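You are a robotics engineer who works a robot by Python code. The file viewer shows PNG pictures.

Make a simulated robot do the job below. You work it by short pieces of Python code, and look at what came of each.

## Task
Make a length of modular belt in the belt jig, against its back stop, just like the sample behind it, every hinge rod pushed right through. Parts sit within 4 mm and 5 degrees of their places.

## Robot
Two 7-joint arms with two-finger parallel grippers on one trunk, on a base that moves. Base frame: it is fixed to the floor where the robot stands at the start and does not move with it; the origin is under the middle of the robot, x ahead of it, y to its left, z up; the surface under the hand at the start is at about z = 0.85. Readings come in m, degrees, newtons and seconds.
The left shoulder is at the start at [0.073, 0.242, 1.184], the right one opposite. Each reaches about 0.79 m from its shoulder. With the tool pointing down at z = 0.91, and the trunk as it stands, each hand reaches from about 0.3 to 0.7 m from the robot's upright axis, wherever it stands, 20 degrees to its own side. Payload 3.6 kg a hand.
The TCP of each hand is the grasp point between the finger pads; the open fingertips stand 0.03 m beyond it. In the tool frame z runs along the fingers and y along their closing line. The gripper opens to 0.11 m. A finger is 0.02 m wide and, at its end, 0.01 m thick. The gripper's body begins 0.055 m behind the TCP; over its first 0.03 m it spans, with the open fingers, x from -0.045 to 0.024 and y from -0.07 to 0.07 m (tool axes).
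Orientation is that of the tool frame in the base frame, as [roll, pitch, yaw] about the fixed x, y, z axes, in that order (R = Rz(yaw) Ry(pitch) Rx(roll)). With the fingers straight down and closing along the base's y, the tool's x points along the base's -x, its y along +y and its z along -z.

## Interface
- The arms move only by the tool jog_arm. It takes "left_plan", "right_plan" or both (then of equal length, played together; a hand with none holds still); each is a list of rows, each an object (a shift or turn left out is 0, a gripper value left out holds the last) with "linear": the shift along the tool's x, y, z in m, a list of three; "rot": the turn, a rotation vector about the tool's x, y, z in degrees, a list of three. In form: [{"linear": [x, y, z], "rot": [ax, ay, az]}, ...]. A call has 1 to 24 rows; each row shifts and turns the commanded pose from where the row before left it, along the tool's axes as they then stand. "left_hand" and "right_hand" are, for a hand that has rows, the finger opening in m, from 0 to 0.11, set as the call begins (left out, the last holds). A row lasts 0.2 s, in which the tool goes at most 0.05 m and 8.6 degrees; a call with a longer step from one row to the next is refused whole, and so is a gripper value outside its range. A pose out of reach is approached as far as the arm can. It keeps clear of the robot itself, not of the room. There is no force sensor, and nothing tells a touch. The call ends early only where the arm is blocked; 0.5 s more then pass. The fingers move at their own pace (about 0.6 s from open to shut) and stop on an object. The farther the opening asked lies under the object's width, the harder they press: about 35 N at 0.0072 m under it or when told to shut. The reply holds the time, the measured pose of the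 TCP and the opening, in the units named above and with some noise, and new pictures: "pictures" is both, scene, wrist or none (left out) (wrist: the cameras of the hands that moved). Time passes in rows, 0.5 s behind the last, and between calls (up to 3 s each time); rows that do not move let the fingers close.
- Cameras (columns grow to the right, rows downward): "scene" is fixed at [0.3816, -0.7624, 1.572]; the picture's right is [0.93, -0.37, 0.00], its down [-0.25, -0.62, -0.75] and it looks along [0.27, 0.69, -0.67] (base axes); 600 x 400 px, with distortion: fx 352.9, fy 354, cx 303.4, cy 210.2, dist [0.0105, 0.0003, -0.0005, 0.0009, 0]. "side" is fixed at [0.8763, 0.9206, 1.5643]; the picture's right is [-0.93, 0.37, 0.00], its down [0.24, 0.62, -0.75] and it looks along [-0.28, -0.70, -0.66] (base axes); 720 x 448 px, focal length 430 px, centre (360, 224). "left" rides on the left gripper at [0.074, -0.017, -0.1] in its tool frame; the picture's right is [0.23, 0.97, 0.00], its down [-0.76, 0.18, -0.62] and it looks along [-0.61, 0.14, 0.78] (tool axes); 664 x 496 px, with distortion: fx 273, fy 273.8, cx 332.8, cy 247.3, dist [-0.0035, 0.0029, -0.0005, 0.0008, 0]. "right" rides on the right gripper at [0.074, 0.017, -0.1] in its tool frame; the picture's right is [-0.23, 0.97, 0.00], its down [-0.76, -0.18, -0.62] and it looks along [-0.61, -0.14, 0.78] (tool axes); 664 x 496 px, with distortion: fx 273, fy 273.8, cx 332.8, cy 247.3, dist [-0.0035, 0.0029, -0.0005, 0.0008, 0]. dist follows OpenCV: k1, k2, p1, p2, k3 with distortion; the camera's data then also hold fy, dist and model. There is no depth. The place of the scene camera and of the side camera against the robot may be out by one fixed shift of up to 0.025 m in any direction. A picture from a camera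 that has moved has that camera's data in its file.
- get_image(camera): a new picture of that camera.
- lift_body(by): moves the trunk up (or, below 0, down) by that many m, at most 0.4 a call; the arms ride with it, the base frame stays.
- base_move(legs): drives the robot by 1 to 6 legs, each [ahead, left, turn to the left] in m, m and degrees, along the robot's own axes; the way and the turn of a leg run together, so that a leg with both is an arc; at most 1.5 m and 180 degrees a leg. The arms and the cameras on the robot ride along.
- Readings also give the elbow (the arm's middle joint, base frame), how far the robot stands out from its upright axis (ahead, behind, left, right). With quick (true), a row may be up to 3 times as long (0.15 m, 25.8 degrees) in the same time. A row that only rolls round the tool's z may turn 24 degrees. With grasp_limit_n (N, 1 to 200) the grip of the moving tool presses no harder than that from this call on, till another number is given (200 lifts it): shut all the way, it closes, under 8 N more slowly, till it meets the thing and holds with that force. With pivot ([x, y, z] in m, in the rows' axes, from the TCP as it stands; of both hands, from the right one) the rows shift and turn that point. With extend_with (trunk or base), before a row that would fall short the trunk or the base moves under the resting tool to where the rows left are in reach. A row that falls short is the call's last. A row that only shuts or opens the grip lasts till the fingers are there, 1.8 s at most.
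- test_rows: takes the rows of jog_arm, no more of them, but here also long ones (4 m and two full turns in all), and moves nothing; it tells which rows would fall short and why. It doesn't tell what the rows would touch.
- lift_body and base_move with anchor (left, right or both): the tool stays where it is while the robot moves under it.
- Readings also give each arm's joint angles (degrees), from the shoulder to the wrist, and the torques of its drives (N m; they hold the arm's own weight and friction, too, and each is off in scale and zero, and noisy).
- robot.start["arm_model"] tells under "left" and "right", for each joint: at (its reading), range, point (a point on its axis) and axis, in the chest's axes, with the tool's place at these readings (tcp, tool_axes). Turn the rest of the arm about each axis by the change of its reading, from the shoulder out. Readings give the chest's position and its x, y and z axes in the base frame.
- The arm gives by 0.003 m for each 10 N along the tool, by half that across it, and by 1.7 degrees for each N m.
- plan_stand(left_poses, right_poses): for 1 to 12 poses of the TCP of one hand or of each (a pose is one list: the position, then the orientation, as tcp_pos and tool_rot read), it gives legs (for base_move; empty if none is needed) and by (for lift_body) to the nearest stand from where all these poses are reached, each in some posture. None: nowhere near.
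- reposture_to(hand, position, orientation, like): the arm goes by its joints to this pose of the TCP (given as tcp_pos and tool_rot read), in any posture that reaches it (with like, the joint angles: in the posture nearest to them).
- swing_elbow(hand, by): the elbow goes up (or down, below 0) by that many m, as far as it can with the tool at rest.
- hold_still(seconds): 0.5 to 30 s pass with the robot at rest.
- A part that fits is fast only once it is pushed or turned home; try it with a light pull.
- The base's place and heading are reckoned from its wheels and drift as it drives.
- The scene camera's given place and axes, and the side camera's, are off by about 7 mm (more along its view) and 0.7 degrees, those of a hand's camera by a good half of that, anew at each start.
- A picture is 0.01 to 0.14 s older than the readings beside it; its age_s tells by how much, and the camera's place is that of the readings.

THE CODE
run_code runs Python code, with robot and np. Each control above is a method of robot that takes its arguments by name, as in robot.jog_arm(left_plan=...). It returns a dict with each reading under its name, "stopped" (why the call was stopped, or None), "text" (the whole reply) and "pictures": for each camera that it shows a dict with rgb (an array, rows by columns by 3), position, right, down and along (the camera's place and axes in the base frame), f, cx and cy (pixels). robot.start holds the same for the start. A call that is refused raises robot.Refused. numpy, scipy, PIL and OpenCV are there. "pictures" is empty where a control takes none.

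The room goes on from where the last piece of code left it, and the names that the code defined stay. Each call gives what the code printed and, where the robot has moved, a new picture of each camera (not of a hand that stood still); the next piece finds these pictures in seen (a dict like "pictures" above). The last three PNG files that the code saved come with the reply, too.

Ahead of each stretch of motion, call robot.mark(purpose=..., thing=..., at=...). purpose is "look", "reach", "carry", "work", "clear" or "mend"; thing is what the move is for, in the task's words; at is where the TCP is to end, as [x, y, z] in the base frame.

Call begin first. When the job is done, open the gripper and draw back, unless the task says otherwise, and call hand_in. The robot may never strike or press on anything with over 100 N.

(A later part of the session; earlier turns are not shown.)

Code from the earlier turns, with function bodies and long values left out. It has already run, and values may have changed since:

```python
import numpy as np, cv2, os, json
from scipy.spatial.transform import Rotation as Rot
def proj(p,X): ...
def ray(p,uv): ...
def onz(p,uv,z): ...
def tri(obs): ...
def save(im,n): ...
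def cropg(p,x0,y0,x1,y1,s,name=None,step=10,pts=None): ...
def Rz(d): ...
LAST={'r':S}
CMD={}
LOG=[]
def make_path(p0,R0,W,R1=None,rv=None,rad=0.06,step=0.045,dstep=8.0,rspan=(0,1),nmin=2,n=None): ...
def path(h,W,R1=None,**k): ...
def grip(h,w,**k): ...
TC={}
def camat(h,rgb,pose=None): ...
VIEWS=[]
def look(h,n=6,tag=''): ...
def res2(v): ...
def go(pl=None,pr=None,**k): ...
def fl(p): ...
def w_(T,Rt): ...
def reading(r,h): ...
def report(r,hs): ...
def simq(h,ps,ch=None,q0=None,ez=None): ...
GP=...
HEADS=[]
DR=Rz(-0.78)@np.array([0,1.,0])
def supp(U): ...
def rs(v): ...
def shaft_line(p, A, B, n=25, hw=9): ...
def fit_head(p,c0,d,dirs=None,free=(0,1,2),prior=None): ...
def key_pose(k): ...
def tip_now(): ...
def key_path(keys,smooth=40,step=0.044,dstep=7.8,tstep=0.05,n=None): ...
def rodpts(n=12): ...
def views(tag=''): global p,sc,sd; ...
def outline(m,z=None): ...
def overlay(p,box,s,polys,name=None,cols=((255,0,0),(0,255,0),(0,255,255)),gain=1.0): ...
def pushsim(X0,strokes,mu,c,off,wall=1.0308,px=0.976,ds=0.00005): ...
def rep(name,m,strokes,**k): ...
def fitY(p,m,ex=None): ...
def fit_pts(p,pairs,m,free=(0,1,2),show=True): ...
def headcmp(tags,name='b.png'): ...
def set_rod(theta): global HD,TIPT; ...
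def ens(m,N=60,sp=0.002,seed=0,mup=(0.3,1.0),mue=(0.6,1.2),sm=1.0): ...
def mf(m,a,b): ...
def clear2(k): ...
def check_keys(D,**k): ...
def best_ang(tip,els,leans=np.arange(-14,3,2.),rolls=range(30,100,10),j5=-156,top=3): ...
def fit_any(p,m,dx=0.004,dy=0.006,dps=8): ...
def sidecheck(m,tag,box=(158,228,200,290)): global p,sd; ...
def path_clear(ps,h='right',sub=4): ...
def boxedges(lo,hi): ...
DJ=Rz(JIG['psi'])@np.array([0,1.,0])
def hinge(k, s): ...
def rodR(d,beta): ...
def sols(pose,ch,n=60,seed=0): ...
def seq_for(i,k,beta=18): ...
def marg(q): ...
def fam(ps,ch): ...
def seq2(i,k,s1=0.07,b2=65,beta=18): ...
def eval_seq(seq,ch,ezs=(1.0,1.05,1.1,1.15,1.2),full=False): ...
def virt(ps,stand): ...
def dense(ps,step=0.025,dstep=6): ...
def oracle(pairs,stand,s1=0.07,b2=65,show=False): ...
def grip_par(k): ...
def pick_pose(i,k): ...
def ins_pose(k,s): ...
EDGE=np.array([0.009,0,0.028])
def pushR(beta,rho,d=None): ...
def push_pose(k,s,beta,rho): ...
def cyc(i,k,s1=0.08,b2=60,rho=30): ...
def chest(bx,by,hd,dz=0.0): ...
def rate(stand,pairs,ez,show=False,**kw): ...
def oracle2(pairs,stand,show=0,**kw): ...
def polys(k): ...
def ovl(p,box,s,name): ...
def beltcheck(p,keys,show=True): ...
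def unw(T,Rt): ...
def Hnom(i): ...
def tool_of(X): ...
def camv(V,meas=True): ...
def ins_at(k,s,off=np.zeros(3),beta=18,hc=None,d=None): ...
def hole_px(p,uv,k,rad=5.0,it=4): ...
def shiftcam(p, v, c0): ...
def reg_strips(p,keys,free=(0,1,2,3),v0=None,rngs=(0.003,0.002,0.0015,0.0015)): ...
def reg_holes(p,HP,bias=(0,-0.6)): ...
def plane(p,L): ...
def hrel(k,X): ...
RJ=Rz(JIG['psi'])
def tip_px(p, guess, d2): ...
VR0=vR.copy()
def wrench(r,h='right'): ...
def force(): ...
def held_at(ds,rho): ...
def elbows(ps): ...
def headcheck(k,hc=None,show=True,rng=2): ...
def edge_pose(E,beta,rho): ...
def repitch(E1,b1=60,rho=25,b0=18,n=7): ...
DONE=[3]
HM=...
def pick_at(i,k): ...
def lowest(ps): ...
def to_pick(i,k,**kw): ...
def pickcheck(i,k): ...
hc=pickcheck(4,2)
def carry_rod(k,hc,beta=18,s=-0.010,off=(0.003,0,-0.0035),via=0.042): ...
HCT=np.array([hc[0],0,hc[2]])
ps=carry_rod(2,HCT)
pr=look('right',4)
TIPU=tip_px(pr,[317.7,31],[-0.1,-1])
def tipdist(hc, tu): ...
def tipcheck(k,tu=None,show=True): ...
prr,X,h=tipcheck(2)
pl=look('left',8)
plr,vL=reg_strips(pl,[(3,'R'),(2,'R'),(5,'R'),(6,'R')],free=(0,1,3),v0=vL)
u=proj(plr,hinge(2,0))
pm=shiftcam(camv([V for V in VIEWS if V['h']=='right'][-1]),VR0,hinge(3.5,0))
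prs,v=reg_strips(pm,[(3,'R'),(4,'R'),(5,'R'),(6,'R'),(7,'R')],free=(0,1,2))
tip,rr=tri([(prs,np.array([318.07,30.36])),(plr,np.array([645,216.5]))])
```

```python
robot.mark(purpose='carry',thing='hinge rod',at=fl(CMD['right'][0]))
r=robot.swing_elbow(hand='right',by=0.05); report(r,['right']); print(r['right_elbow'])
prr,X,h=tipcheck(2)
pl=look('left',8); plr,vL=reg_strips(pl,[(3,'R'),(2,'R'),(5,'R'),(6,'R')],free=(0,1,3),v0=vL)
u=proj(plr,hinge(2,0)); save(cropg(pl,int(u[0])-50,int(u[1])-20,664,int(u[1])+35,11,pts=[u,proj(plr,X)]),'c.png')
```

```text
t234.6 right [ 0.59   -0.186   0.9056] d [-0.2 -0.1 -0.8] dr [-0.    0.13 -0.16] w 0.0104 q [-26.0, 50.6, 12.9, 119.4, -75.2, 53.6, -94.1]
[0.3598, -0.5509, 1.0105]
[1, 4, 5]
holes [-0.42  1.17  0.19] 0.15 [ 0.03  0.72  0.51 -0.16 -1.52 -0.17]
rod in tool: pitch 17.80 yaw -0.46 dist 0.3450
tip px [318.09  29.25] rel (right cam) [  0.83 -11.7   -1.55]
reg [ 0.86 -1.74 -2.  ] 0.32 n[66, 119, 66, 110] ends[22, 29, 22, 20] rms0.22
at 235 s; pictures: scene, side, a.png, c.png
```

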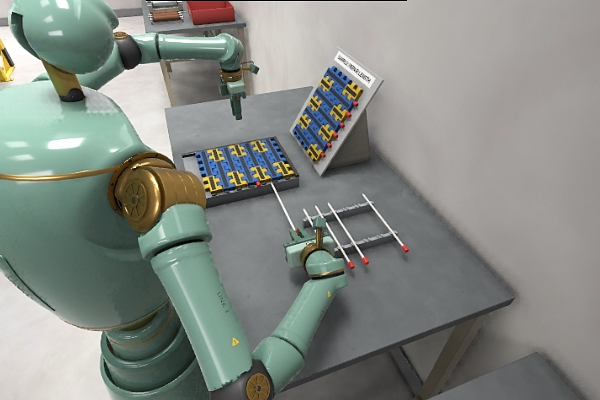

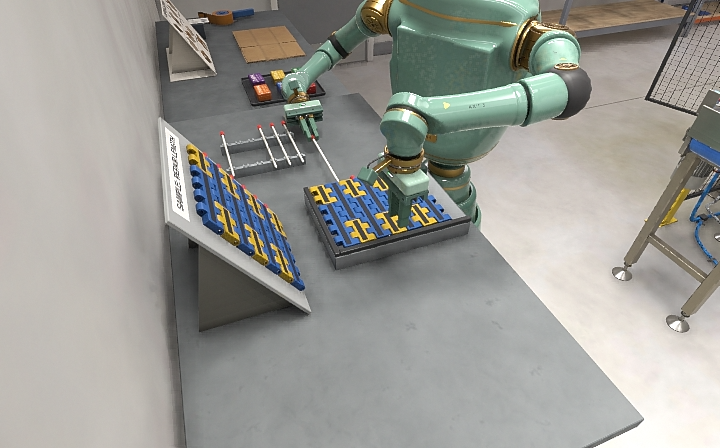

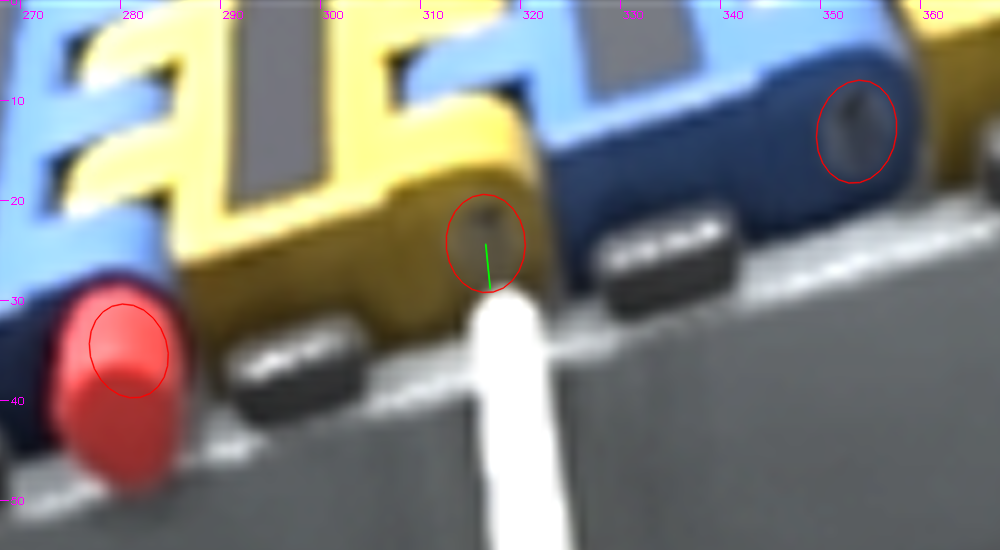

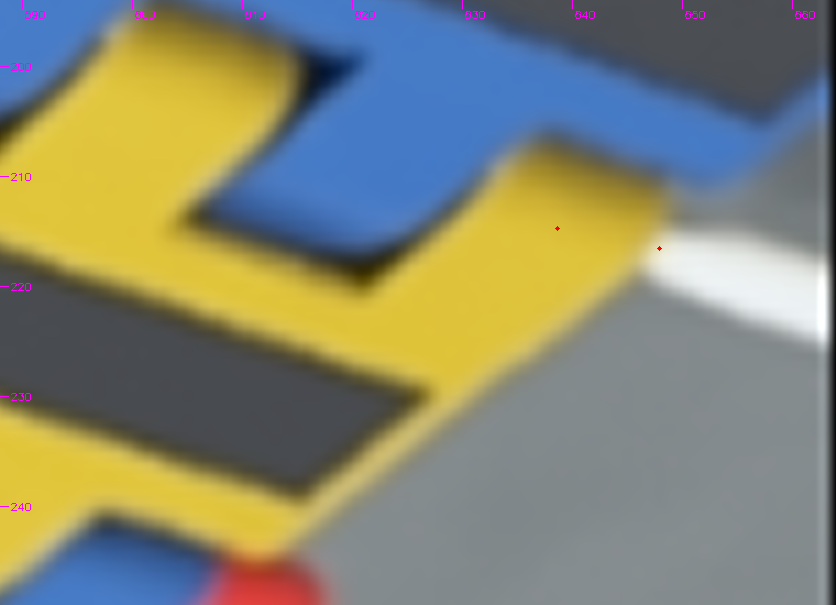

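```python
def enter(k,h,yaw,depth=0.022,pitch=0.0):
    # h: tip relative to the hole (mm); yaw: rod's yaw in the tool (deg)
    T,R=CMD['right']; tipc=T+R@HCT+0.2375*DJ; dR=Rz(yaw)@Rot.from_rotvec(RJ[:,0]*np.radians(pitch)).as_matrix(); R1=dR@R
    def at(s): return tipc+RJ@np.array([-h[0]*1e-3,-h[1]*1e-3+s,-h[2]*1e-3])+dR@(T-tipc),R1
    s0=max(h[1]*1e-3*0.5,-0.006)
    return [at(s0),at(-0.001),at(0.005),at(0.013),at(depth)]
ps=enter(2,[0.6,-9,-2.0],-0.40); print(np.round([p_[0] for p_ in ps],4),CMD['right'][0])
tau0=np.array(LAST['r']['right_joint torques'])
robot.mark(purpose='work',thing='hinge rod',at=fl(ps[-1][0]))
go(None,ps); force()
prr,h=headcheck(2,rng=3)
```

```text
[[ 0.5879 -0.1813  0.9085]
 [ 0.5879 -0.1778  0.9085]
 [ 0.588  -0.1718  0.9085]
 [ 0.5881 -0.1638  0.9085]
 [ 0.5882 -0.1548  0.9085]] [ 0.5902 -0.1858  0.9065]
t236.0 right [ 0.5869 -0.1545  0.9078] d [-1.3  0.3 -0.6] dr [-0.    0.07  0.2 ] w 0.0104 q [-20.5, 51.1, 6.1, 121.6, -79.4, 48.2, -86.5]
dtau [ 0.93 -0.2  -0.27 -0.1  -0.06  0.01  0.03] F on env [ 0.3  1.8 -0.7] per N along y [ 0.14 -0.09 -0.11  0.2   0.04 -0.   -0.  ]
holes [-0.19 -0.86 -0.26] 0.53 [-0.09  0.11  0.22  0.4   0.17 -0.12 -0.41 -0.57]
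head rel [  -3.51 -215.76    1.94] s=20.7
at 236 s; pictures: scene, right, side, a.png
```

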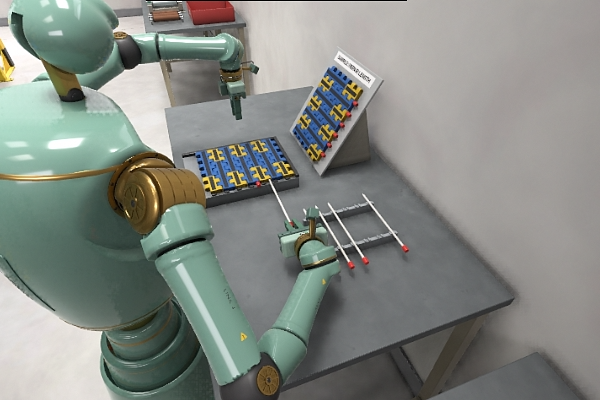

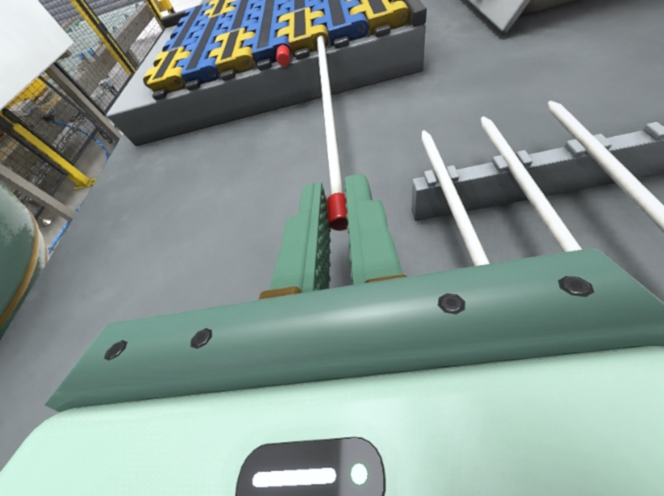

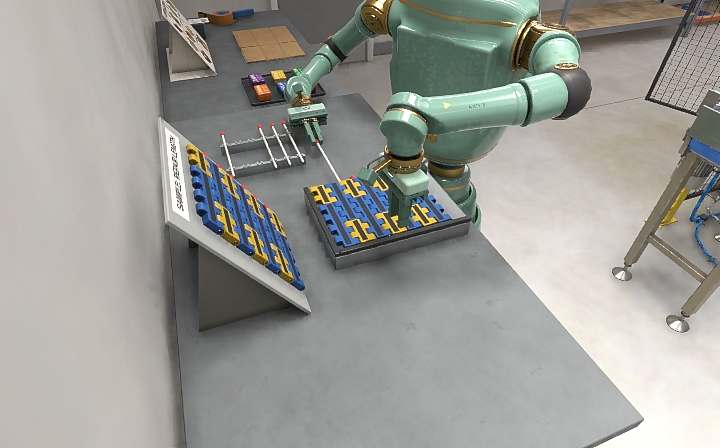

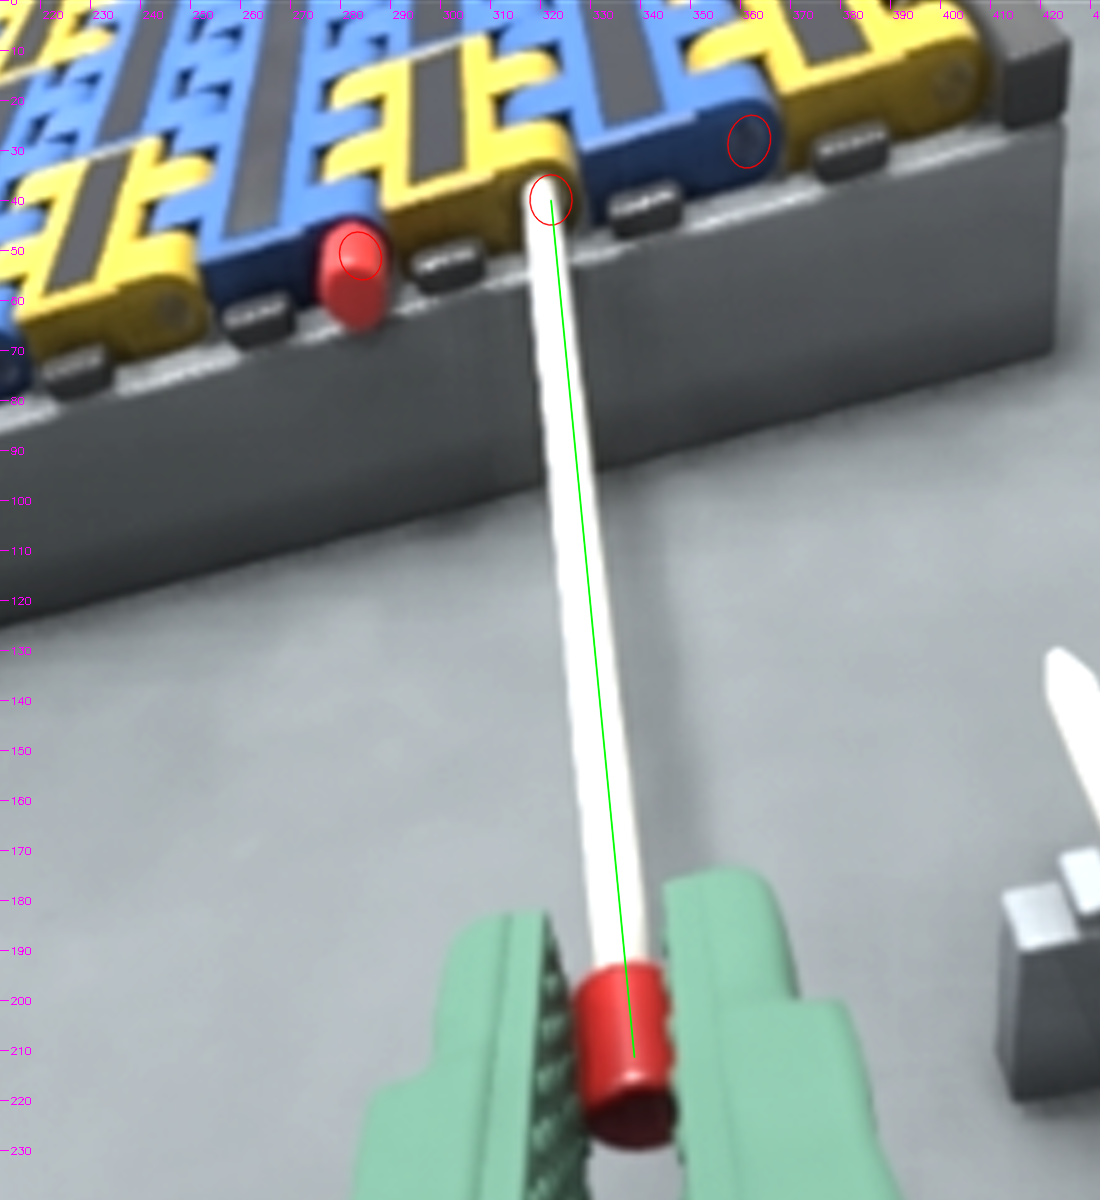

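```python
def headline(k):
    Tm,Rm=w_(*reading(LAST['r'],'right')); h=hrel(k,Tm+Rm@HCT); print('head by readings',h); return h
def feed(k,s_now,s_end,ex,ez,step=0.016):
    # ex, ez: head's offset from the hinge line (m); turn about the hole's mouth to take it out, then feed
    T,R=CMD['right']; L_=0.2365-s_now; mouth=T+R@HCT+L_*DJ
    rv=np.array([0,0,-ex/L_])+RJ[:,0]*(ez/L_); n=int(np.ceil((s_end-s_now)/step))+1; w=np.ones(n); w[0]=w[-1]=0.5; c=np.cumsum(w)/w.sum(); out=[]
    for a in c:
        dR=Rot.from_rotvec(rv*min(1,a*3)).as_matrix(); out.append((mouth+dR@(T-mouth)+DJ*a*(s_end-s_now),dR@R))
    return out
headline(2)
ps=feed(2,0.022,0.118,-0.0019,0.0016); print(hrel(2,ps[-1][0]+ps[-1][1]@HCT)); print(np.c_[np.round(simq('right',ps)),np.round(elbows(ps),3)])
robot.mark(purpose='work',thing='hinge rod',at=fl(ps[-1][0]))
go(None,ps); print(LAST['r']['right_elbow'],LAST['r']['right_joint torques']); headline(2)
prr,h=headcheck(2,rng=3)
```

```text
head by readings [  -0.63 -215.19   -2.12]
[   2.64 -119.44   -3.1 ]
[[-18.     51.      4.    121.    -80.     47.    -85.      0.      0.387  -0.535   1.001]
 [-14.     51.     -0.    121.    -82.     46.    -82.      0.      0.397  -0.527   0.994]
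 [-10.     50.     -4.    121.    -85.     44.    -79.      0.      0.406  -0.519   0.988]
 [ -7.     50.     -8.    121.    -88.     43.    -75.      0.      0.415  -0.51    0.983]
 [ -3.     49.    -12.    121.    -92.     42.    -71.      0.      0.423  -0.501   0.976]
 [  1.     48.    -15.    120.    -95.     41.    -67.      0.      0.431  -0.49    0.97 ]
 [  2.     47.    -17.    120.    -97.     41.    -65.      0.      0.434  -0.484   0.967]]
t237.8 right [ 0.5918 -0.0583  0.9094] d [0.5 0.5 2.7] dr [-0.17  0.05  0.12] w 0.0106 q [2.6, 47.2, -16.8, 120.2, -97.8, 40.9, -64.5]
[0.429, -0.4903, 0.9669] [3.92, 3.83, 6.27, 3.75, 0.7, -0.51, -0.1]
head by readings [   3.08 -118.93   -0.47]
holes [ 0.81 -5.61  2.43] -0.13 [-0.03 -0.95  0.04  1.06 -1.56 -1.31  1.33  5.69]
head rel [   1.35 -114.56    0.91] s=121.9
at 238 s; pictures: scene, right, side, a.png
```

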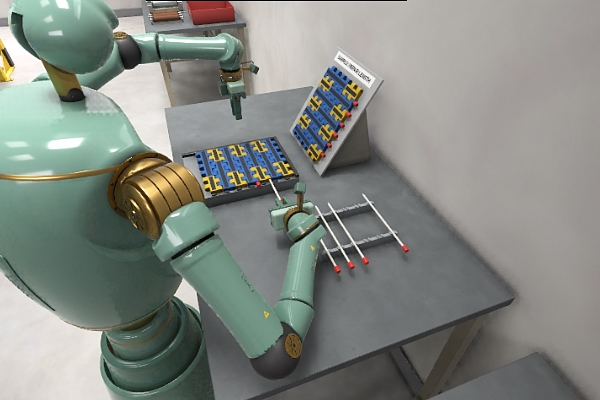

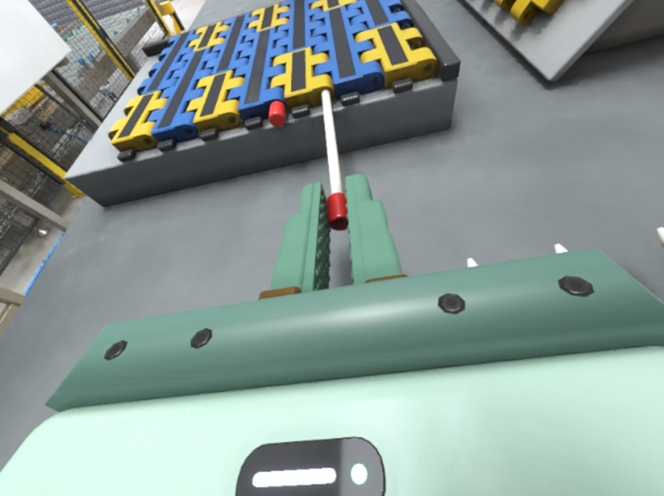

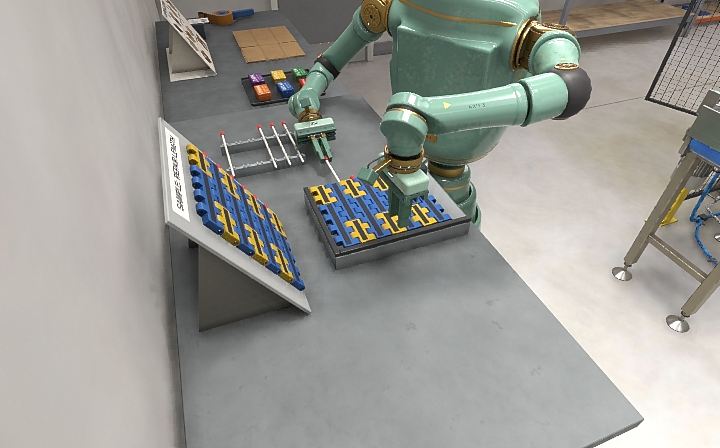

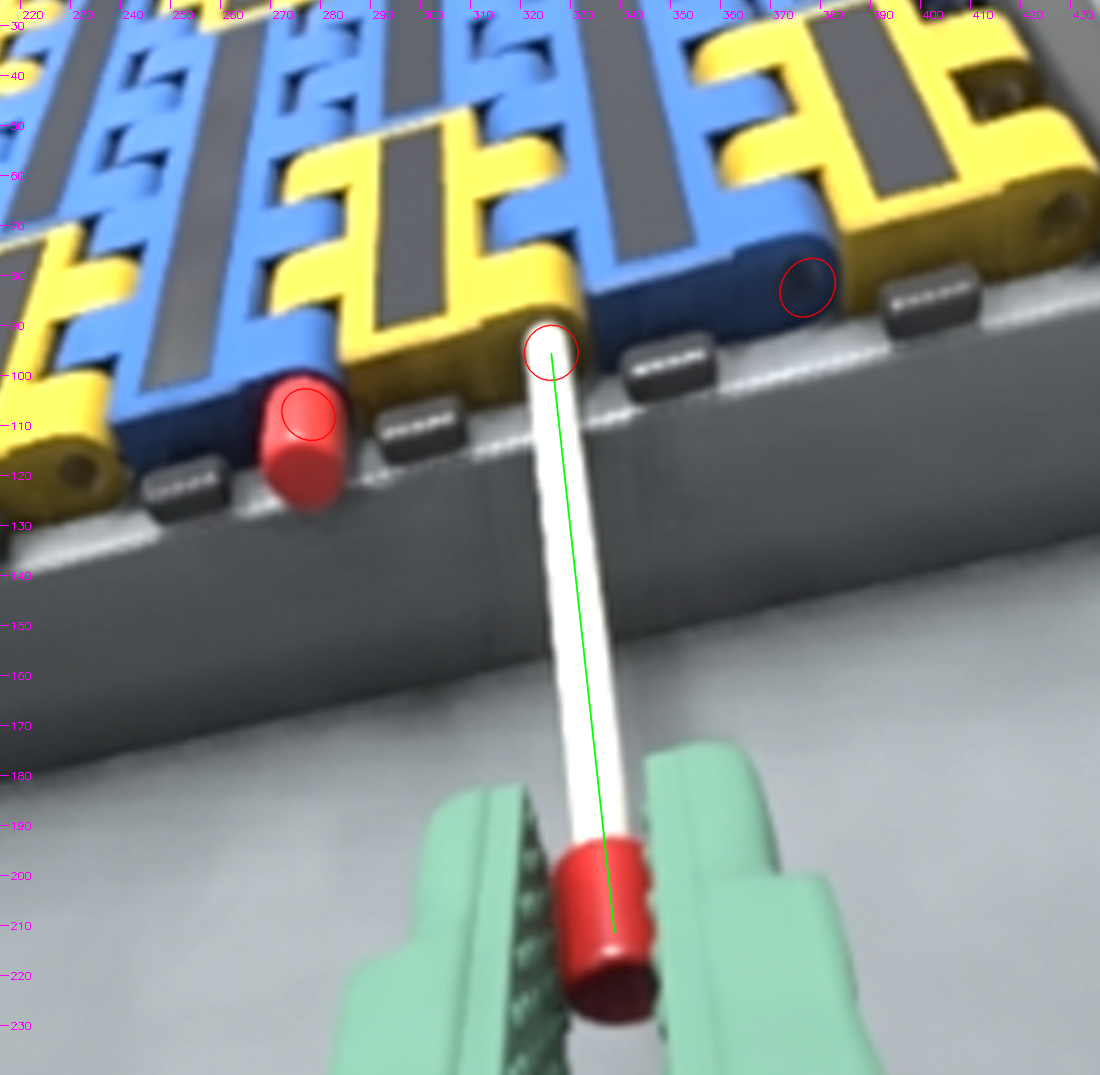

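```python
sc=look('scene',10); sd=look('side',10)
save(cropg(sc,240,160,420,300,6),'a.png'); save(cropg(sd,210,80,380,210,7),'b.png')
for i in (0,1,2,5):
    c,e=fit_head(sc,np.array([HEADS[i][0],HEADS[i][1],0.8885]),DR,free=(0,1)); print(i,np.round((c-HEADS[i])*1000,1)[:2],'%.2f'%e)
T,R=CMD['right']; P=GP[:,:3]@R.T+T; m=P[:,0]+GP[:,3]>0.628; print('lowest over rack',(P[m,2]-GP[m,3]).min())
for l in LOG[-14:]: print(l[3]['time'],l[3]['right_joint torques'],l[3]['right_joint angles'])
```

```text
0 [0.2 2.1] 0.50
1 [0.6 1.9] 0.39
2 [0.5 1.9] 0.38
5 [1.4 2.2] 0.44
lowest over rack 0.8804448552163923
217.9 [-0.24, 4.32, 5.42, 3.26, 0.98, 0.07, -0.11] [-35.0, 43.7, 19.8, 125.8, -80.3, 57.4, -95.2]
218.6 [-0.65, 4.38, 5.75, 3.92, 0.87, -0.08, -0.03] [-31.9, 44.4, 16.3, 126.0, -82.1, 55.2, -92.2]
219.8 [-0.14, 4.48, 5.34, 4.07, 0.74, -0.17, -0.02] [-27.0, 44.9, 10.2, 126.8, -86.1, 51.2, -86.1]
222.1 [2.11, 2.89, 4.87, 4.68, 0.71, -0.43, -0.12] [-5.4, 41.1, -12.4, 126.5, -109.2, 44.6, -61.2]
222.6 [2.07, 2.91, 4.71, 4.5, 0.62, -0.4, -0.07] [-5.3, 41.1, -12.5, 126.4, -109.1, 44.6, -61.2]
224.7 [5.91, 2.84, 6.95, 2.89, 0.56, -0.22, -0.04] [34.4, 50.2, -35.4, 119.3, -121.8, 94.7, -35.1]
226.9 [8.78, 0.49, 7.11, 3.29, 0.55, -0.17, -0.02] [47.1, 32.2, -45.6, 106.7, -131.5, 97.6, -30.1]
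227.6 [8.63, -0.12, 6.55, 2.94, 0.49, -0.29, -0.03] [47.5, 31.6, -45.9, 106.2, -131.7, 97.6, -30.0]
230.7 [5.81, 9.45, 5.55, 2.35, 1.14, 0.39, -0.06] [24.9, 55.7, -6.2, 50.2, -83.9, 104.3, -133.3]
231.2 [6.15, 10.04, 5.59, 2.19, 1.21, 0.27, -0.12] [25.3, 55.6, -6.5, 49.8, -84.1, 104.6, -133.6]
233.8 [0.8, 4.45, 5.67, 3.86, 1.05, -0.07, -0.01] [-21.6, 39.4, 17.4, 119.3, -89.8, 67.2, -92.1]
234.6 [0.62, 4.87, 6.46, 3.64, 1.05, 0.02, -0.14] [-26.0, 50.6, 12.9, 119.4, -75.2, 53.6, -94.1]
236.0 [1.55, 4.67, 6.19, 3.54, 0.99, 0.03, -0.11] [-20.5, 51.1, 6.1, 121.6, -79.4, 48.2, -86.5]
237.8 [3.92, 3.83, 6.27, 3.75, 0.7, -0.51, -0.1] [2.6, 47.2, -16.8, 120.2, -97.8, 40.9, -64.5]
at 238 s; pictures: a.png, b.png
```

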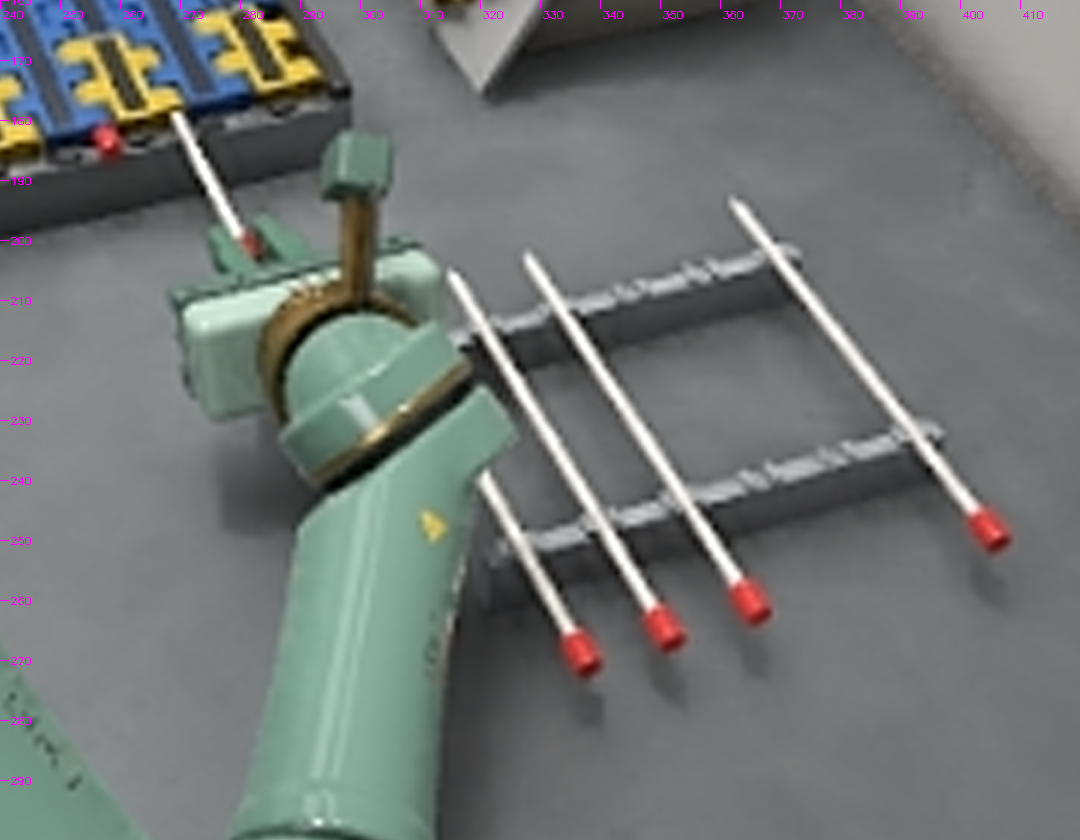

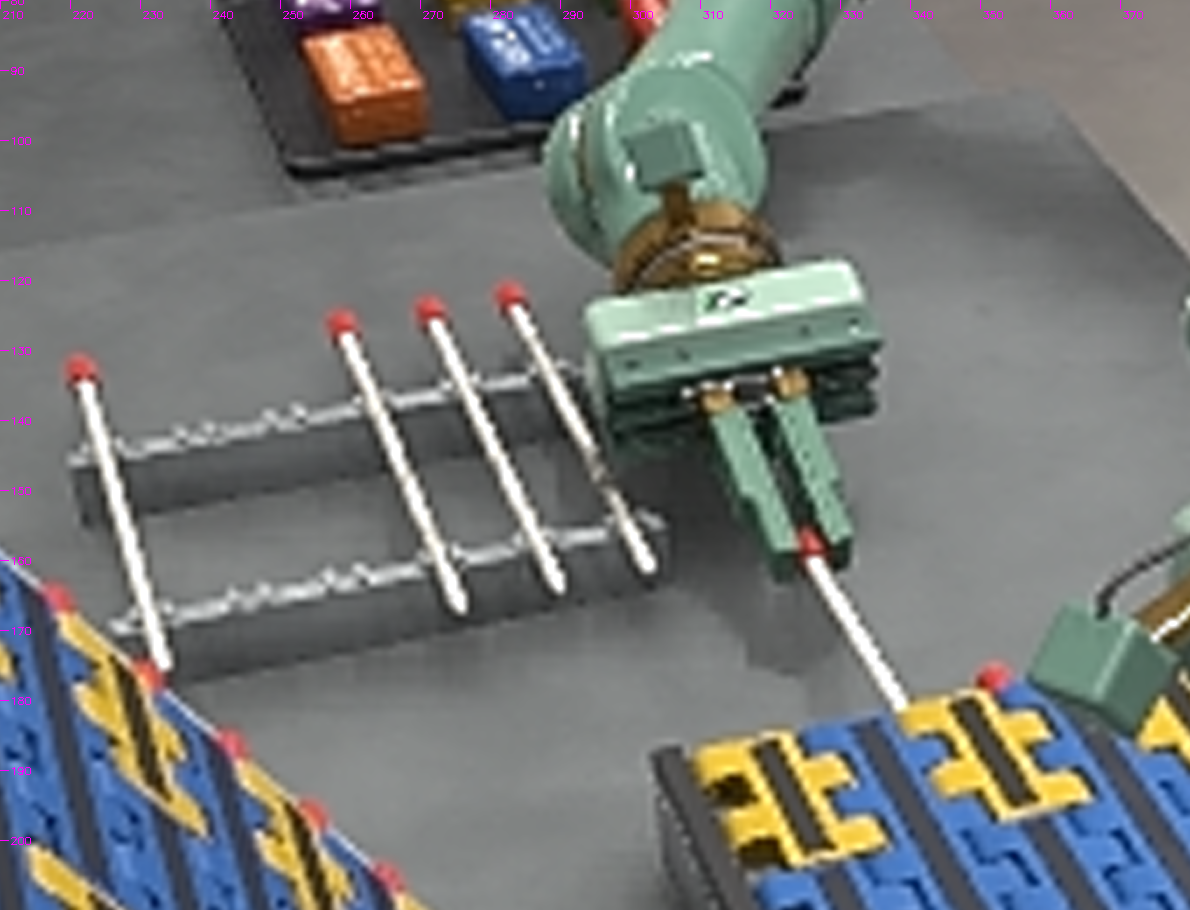

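```python
EREL=np.array([0.0015,-0.016,-0.0035])
def release_repitch(k,b0=18,rho=25,b1=60,n=8,gap=0.007):
    T,R=CMD['right']; y=hrel(k,T+R@HCT)[1]*1e-3-0.0075-gap
    E1=hinge(k,0)+RJ@np.array([EREL[0],y,EREL[2]-0.001]); ps=repitch(E1,b1=b1,rho=rho,b0=b0,n=n)
    E=elbows(ps); Q=simq('right',ps); print('elbow',np.round(E[:,2],3),'q',np.round(Q[-1]))
    robot.mark(purpose='work',thing='hinge rod',at=fl(ps[-1][0]))
    grip('right',0.018); go(None,ps)
    pr=look('right',6,'push%d'%k); pm=camv(VIEWS[-1]); Tm,Rm=w_(*reading(LAST['r'],'right'))
    c,e=fit_head(pm,E1+(gap+0.0075)*DJ,DJ); d=(c-0.0075*DJ-(Tm+Rm@EDGE))*1000; print('end - edge',np.round(d,1),'%.2f'%e,'px',np.round(proj(pm,c),1),LAST['r']['right_elbow'])
    return d
def push_home(k,erel=None):
    erel=EREL if erel is None else erel
    T,R=CMD['right']; tg=hinge(k,0)+RJ@erel-R@EDGE; t1=tg-0.008*DJ
    ps=[(T+DJ*0.001,R)]+make_path(T+DJ*0.001,R,[t1],R,step=0.018)+[(tg-0.003*DJ,R),(tg,R)]
    print('elbow',np.round(elbows(ps)[:,2],3),np.round(simq('right',ps)[-1]))
    robot.mark(purpose='work',thing='hinge rod',at=fl(tg))
    go(None,ps,rw=0.001); print(LAST['r']['right_elbow'],LAST['r']['right_joint torques'])
    pr=look('right',8,'home%d'%k); save(cropg(pr,220,40,440,230,5),'a.png')
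d=release_repitch(2)
if abs(d[0])<4.5 and 3<d[1]<13 and abs(d[2]+2)<4.5:
    push_home(2); pl=look('left',6); save(cropg(pl,340,60,664,340,3.5),'c.png')
```

```text
elbow [0.975 0.99  1.002 1.012 1.02  1.024 1.029 1.031] q [  42.   53.  -41.  112. -115.   91.  -39.    0.]
t238.4 right [ 0.5922 -0.0588  0.9094] d [0.8 0.1 2.6] dr [-0.22  0.12  0.14] w 0.0177 q [2.6, 47.3, -16.8, 120.1, -97.6, 41.0, -64.6]
t240.4 right [ 0.5979 -0.078   0.9134] d [-0.4  1.2 -0.5] dr [0.01 0.16 0.06] w 0.0177 q [41.9, 53.3, -41.6, 112.0, -114.5, 91.2, -39.3]
end - edge [ 1.3  9.1 -2. ] 0.34 px [330.8 144.8] [0.5457, -0.4437, 1.0328]
elbow [1.031 1.028 1.024 1.02  1.017 1.014 1.012 1.011 1.011 1.01  1.01 ] [  54.   34.  -50.   99. -124.   94.  -33.    0.]
t243.1 right [0.5982 0.0387 0.914 ] d [-1.5 -0.1 -0.9] dr [0.1  0.25 0.23] w 0.0002 q [54.2, 34.1, -51.0, 98.7, -123.2, 92.8, -33.2]
[0.5776, -0.3352, 1.0113] [9.75, 0.29, 7.63, 2.51, 0.66, -0.13, -0.09]
at 243 s; pictures: scene, right, side, a.png, c.png
```

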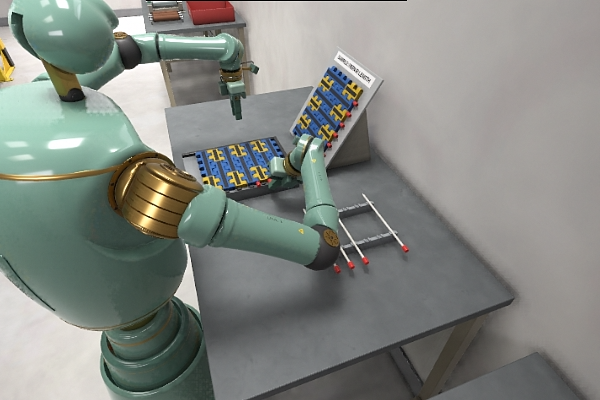

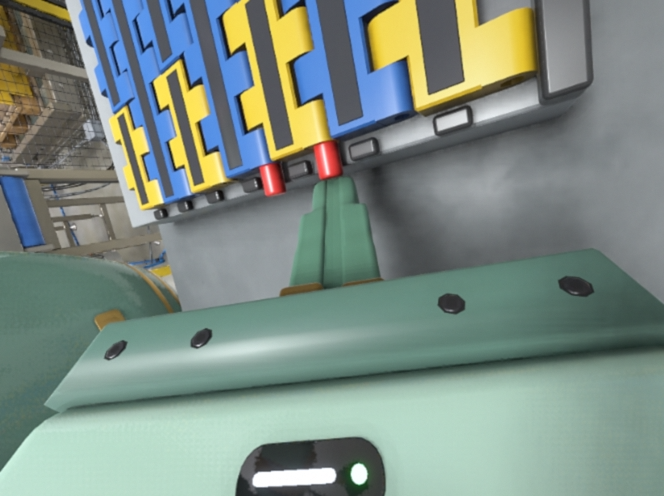

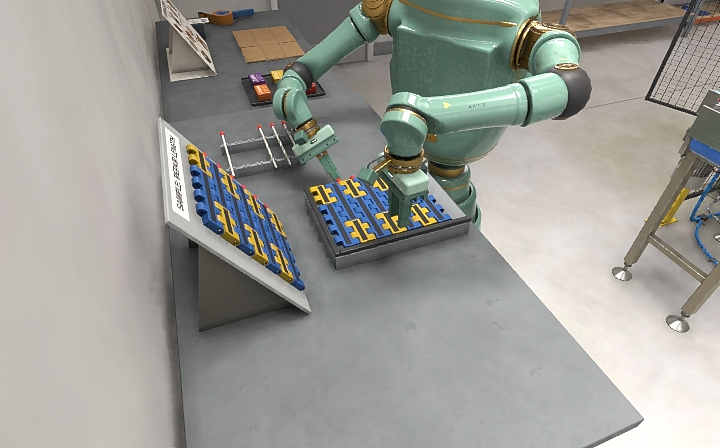

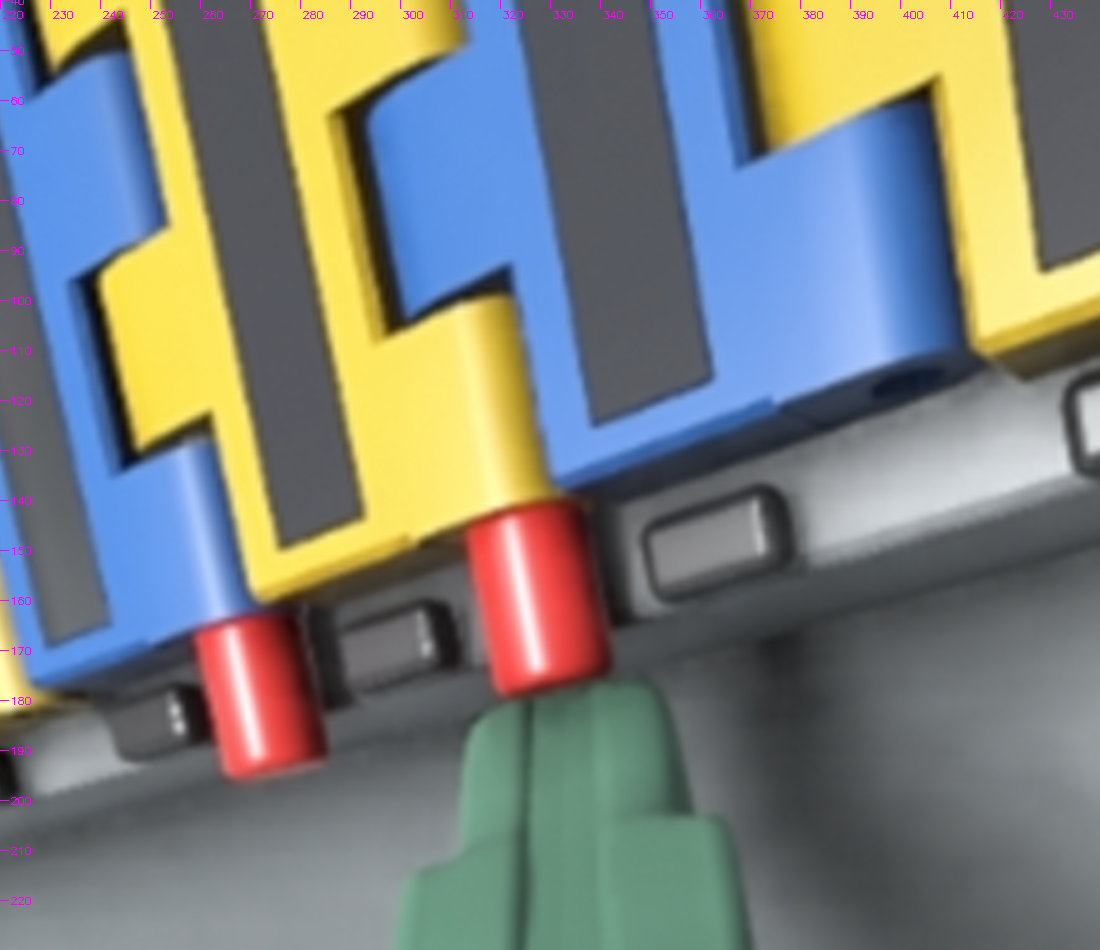

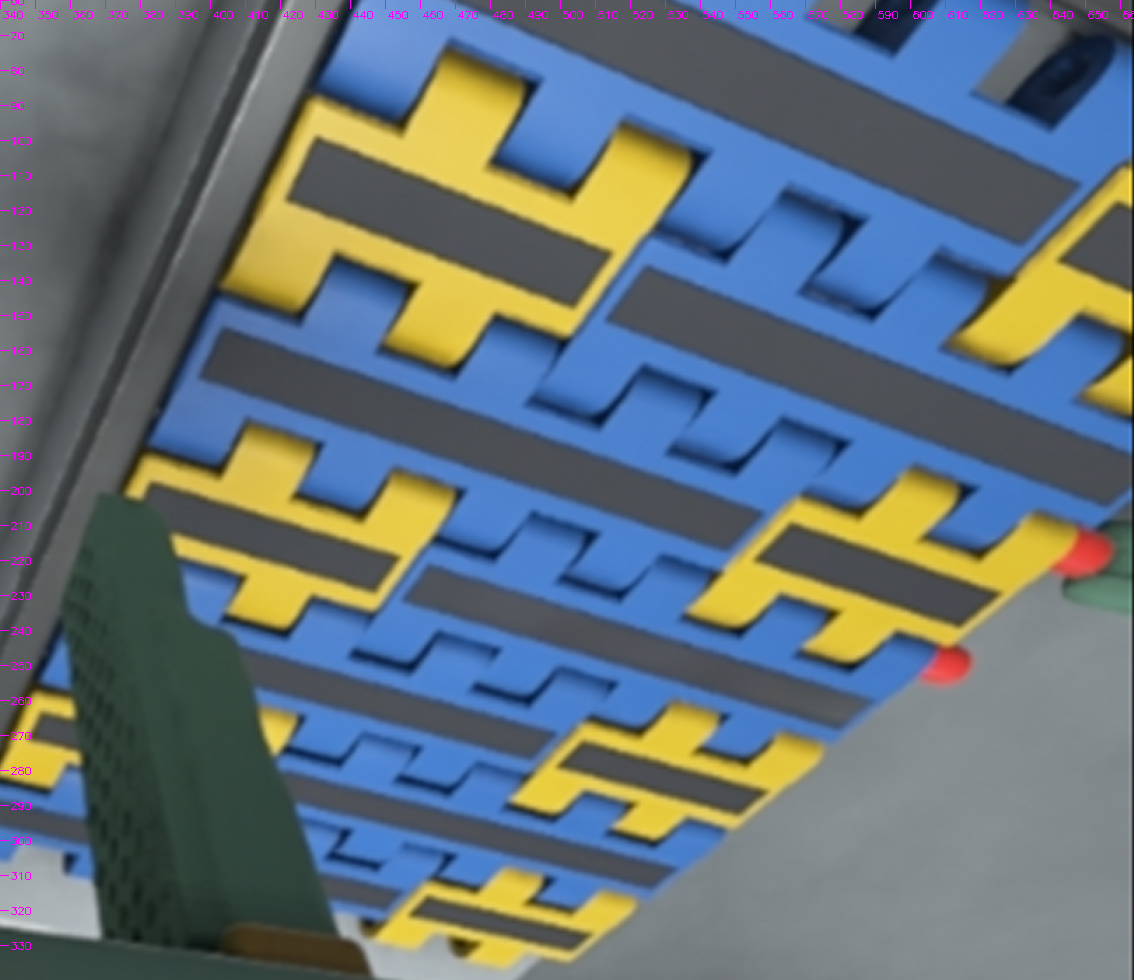

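```python
DONE=[3,2]
def grip_par(k): return (21.3,np.array([-0.0040,0,0.024])) if k==1 else (18,np.array([-0.002,0,0.020]))
ps=to_pick(0,1); print(np.c_[np.round(simq('right',ps)),np.round(elbows(ps),3),np.round([p_[0] for p_ in ps],3),np.round(lowest(ps),3)])
b,hc=grip_par(1); A=[ins_at(1,s,np.array([0.002,0,-0.003]),beta=b,hc=hc) for s in(-0.01,0.12)]
pp=ps+dense([ps[-1]]+A); Q=simq('right',pp); print(np.c_[np.round(Q),np.round(elbows(pp),3)][len(ps)::2])
print(proj(camat('right',None,A[0]),hinge(1,-0.01)+[0.002,0,-0.003]))
```

```text
[[  53.      38.     -50.     102.    -122.      94.     -33.       0.       0.58    -0.346    1.016    0.6      0.019    0.923    0.887]
 [  51.      44.     -45.     108.    -119.      92.     -35.       0.       0.574   -0.385    1.026    0.61    -0.015    0.945    0.909]
 [  44.      52.     -37.     113.    -113.      87.     -38.       0.       0.558   -0.43     1.034    0.62    -0.054    0.958    0.924]
 [  33.      61.     -29.     117.    -106.      79.     -43.       0.       0.532   -0.478    1.047    0.623   -0.096    0.959    0.927]
 [  17.      69.     -17.     120.     -94.      68.     -51.       0.       0.503   -0.522    1.075    0.625   -0.139    0.959    0.928]
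 [ -12.      78.       5.     120.     -76.      56.     -65.       0.       0.476   -0.556    1.12     0.628   -0.181    0.959    0.93 ]
 [ -31.      69.      27.     118.     -75.      63.     -78.       0.       0.43    -0.571    1.095    0.63    -0.223    0.958    0.932]
 [ -36.      61.      35.     114.     -74.      71.     -91.       0.       0.39    -0.576    1.073    0.632   -0.266    0.958    0.934]
 [ -39.      56.      41.     109.     -72.      79.    -104.       0.       0.363   -0.576    1.062    0.635   -0.308    0.958    0.936]
 [ -39.      54.      41.     101.     -70.      85.    -115.       0.       0.357   -0.575    1.058    0.64    -0.344    0.943    0.921]
 [ -36.      55.      36.      98.     -70.      84.    -117.       0.       0.365   -0.571    1.052    0.645   -0.339    0.923    0.901]
 [ -34.      55.      31.      97.     -70.      82.    -118.       0.       0.368   -0.567    1.046    0.645   -0.331    0.907    0.885]
 [ -32.      54.      29.      97.     -70.      81.    -118.       0.       0.37    -0.565    1.042    0.645   -0.326    0.897    0.875]]
[[ -32.      54.      29.      97.     -70.      81.    -118.       0.       0.37    -0.565    1.042]
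 [ -29.      54.      25.     104.     -72.      73.    -109.       0.       0.373   -0.559    1.032]
 [ -25.      54.      19.     110.     -74.      65.    -101.       0.       0.382   -0.552    1.024]
 [ -19.      54.      11.     114.     -78.      57.     -91.       0.       0.397   -0.543    1.015]
 [ -10.      54.       1.     116.     -83.      51.     -82.       0.       0.42    -0.527    1.004]
 [   0.      52.      -9.     116.     -90.      48.     -73.       0.       0.442   -0.504    0.99 ]
 [   9.      49.     -18.     115.     -99.      46.     -64.       0.       0.461   -0.475    0.974]]
[316.6073  12.4942]
at 243 s; pictures: none, as the robot has not moved
```

```python
def to_pick(i,k,bow=0.0,**kw):
    T,R=CMD['right']; P_=pick_at(i,k); H=P_[0]+[0,-0.013,0.026]
    W=[T-0.03*DJ+[0,0,0.012],T+[0.02,-0.075,0.045]]; e=P_[0]+[-0.008 if not bow else 0.008,-0.025,0.06]
    rad=[0.02,0.05,0.04]
    if bow: W.append((W[-1]+e)/2+[bow,0,0]); rad=[0.02,0.05,0.1,0.04]
    ps=path('right',W+[e,H],P_[1],rad=rad,rspan=(0.06,0.8),**kw)
    return ps+[(H+(P_[0]-H)*0.65,P_[1]),P_]
ps=to_pick(0,1,bow=0.04); print(np.c_[np.round(simq('right',ps)),np.round(elbows(ps),3),np.round(lowest(ps),3)])
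robot.mark(purpose='reach',thing='hinge rod',at=fl(ps[-1][0]))
go(None,ps,rw=0.022); hc=pickcheck(0,1)
```

```text
[[  53.      38.     -50.     102.    -122.      94.     -33.       0.       0.58    -0.347    1.017    0.887]
 [  49.      45.     -44.     109.    -118.      91.     -35.       0.       0.571   -0.389    1.024    0.91 ]
 [  43.      52.     -36.     113.    -113.      85.     -39.       0.       0.555   -0.433    1.032    0.924]
 [  33.      60.     -28.     114.    -105.      77.     -46.       0.       0.532   -0.476    1.044    0.928]
 [  20.      66.     -18.     114.     -93.      69.     -57.       0.       0.507   -0.512    1.062    0.929]
 [   2.      72.      -3.     112.     -79.      62.     -70.       0.       0.482   -0.542    1.086    0.931]
 [ -19.      70.      16.     110.     -70.      62.     -85.       0.       0.449   -0.561    1.088    0.934]
 [ -29.      63.      28.     107.     -68.      70.     -98.       0.       0.411   -0.568    1.07     0.936]
 [ -35.      59.      36.     103.     -68.      78.    -108.       0.       0.384   -0.573    1.063    0.936]
 [ -38.      57.      39.      99.     -68.      84.    -116.       0.       0.368   -0.576    1.064    0.922]
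 [ -37.      56.      36.      98.     -68.      83.    -117.       0.       0.366   -0.574    1.057    0.901]
 [ -35.      56.      31.      97.     -68.      81.    -118.       0.       0.37    -0.57     1.051    0.885]
 [ -33.      55.      29.      97.     -68.      80.    -119.       0.       0.372   -0.567    1.046    0.875]]
t246.1 right [ 0.644  -0.3262  0.8979] d [-0.9 -0.2  0.5] dr [0.09 0.08 0.28] w 0.0221 q [-29.8, 51.9, 29.9, 96.8, -74.5, 84.0, -117.3]
size-based [-7.4  0.6 27.3] 0.33 on z [-5.2  0.9 23.6] px [340.9 207.6] elbow [0.3598, -0.561, 1.0304]
at 246 s; pictures: scene, right, side, a.png
```

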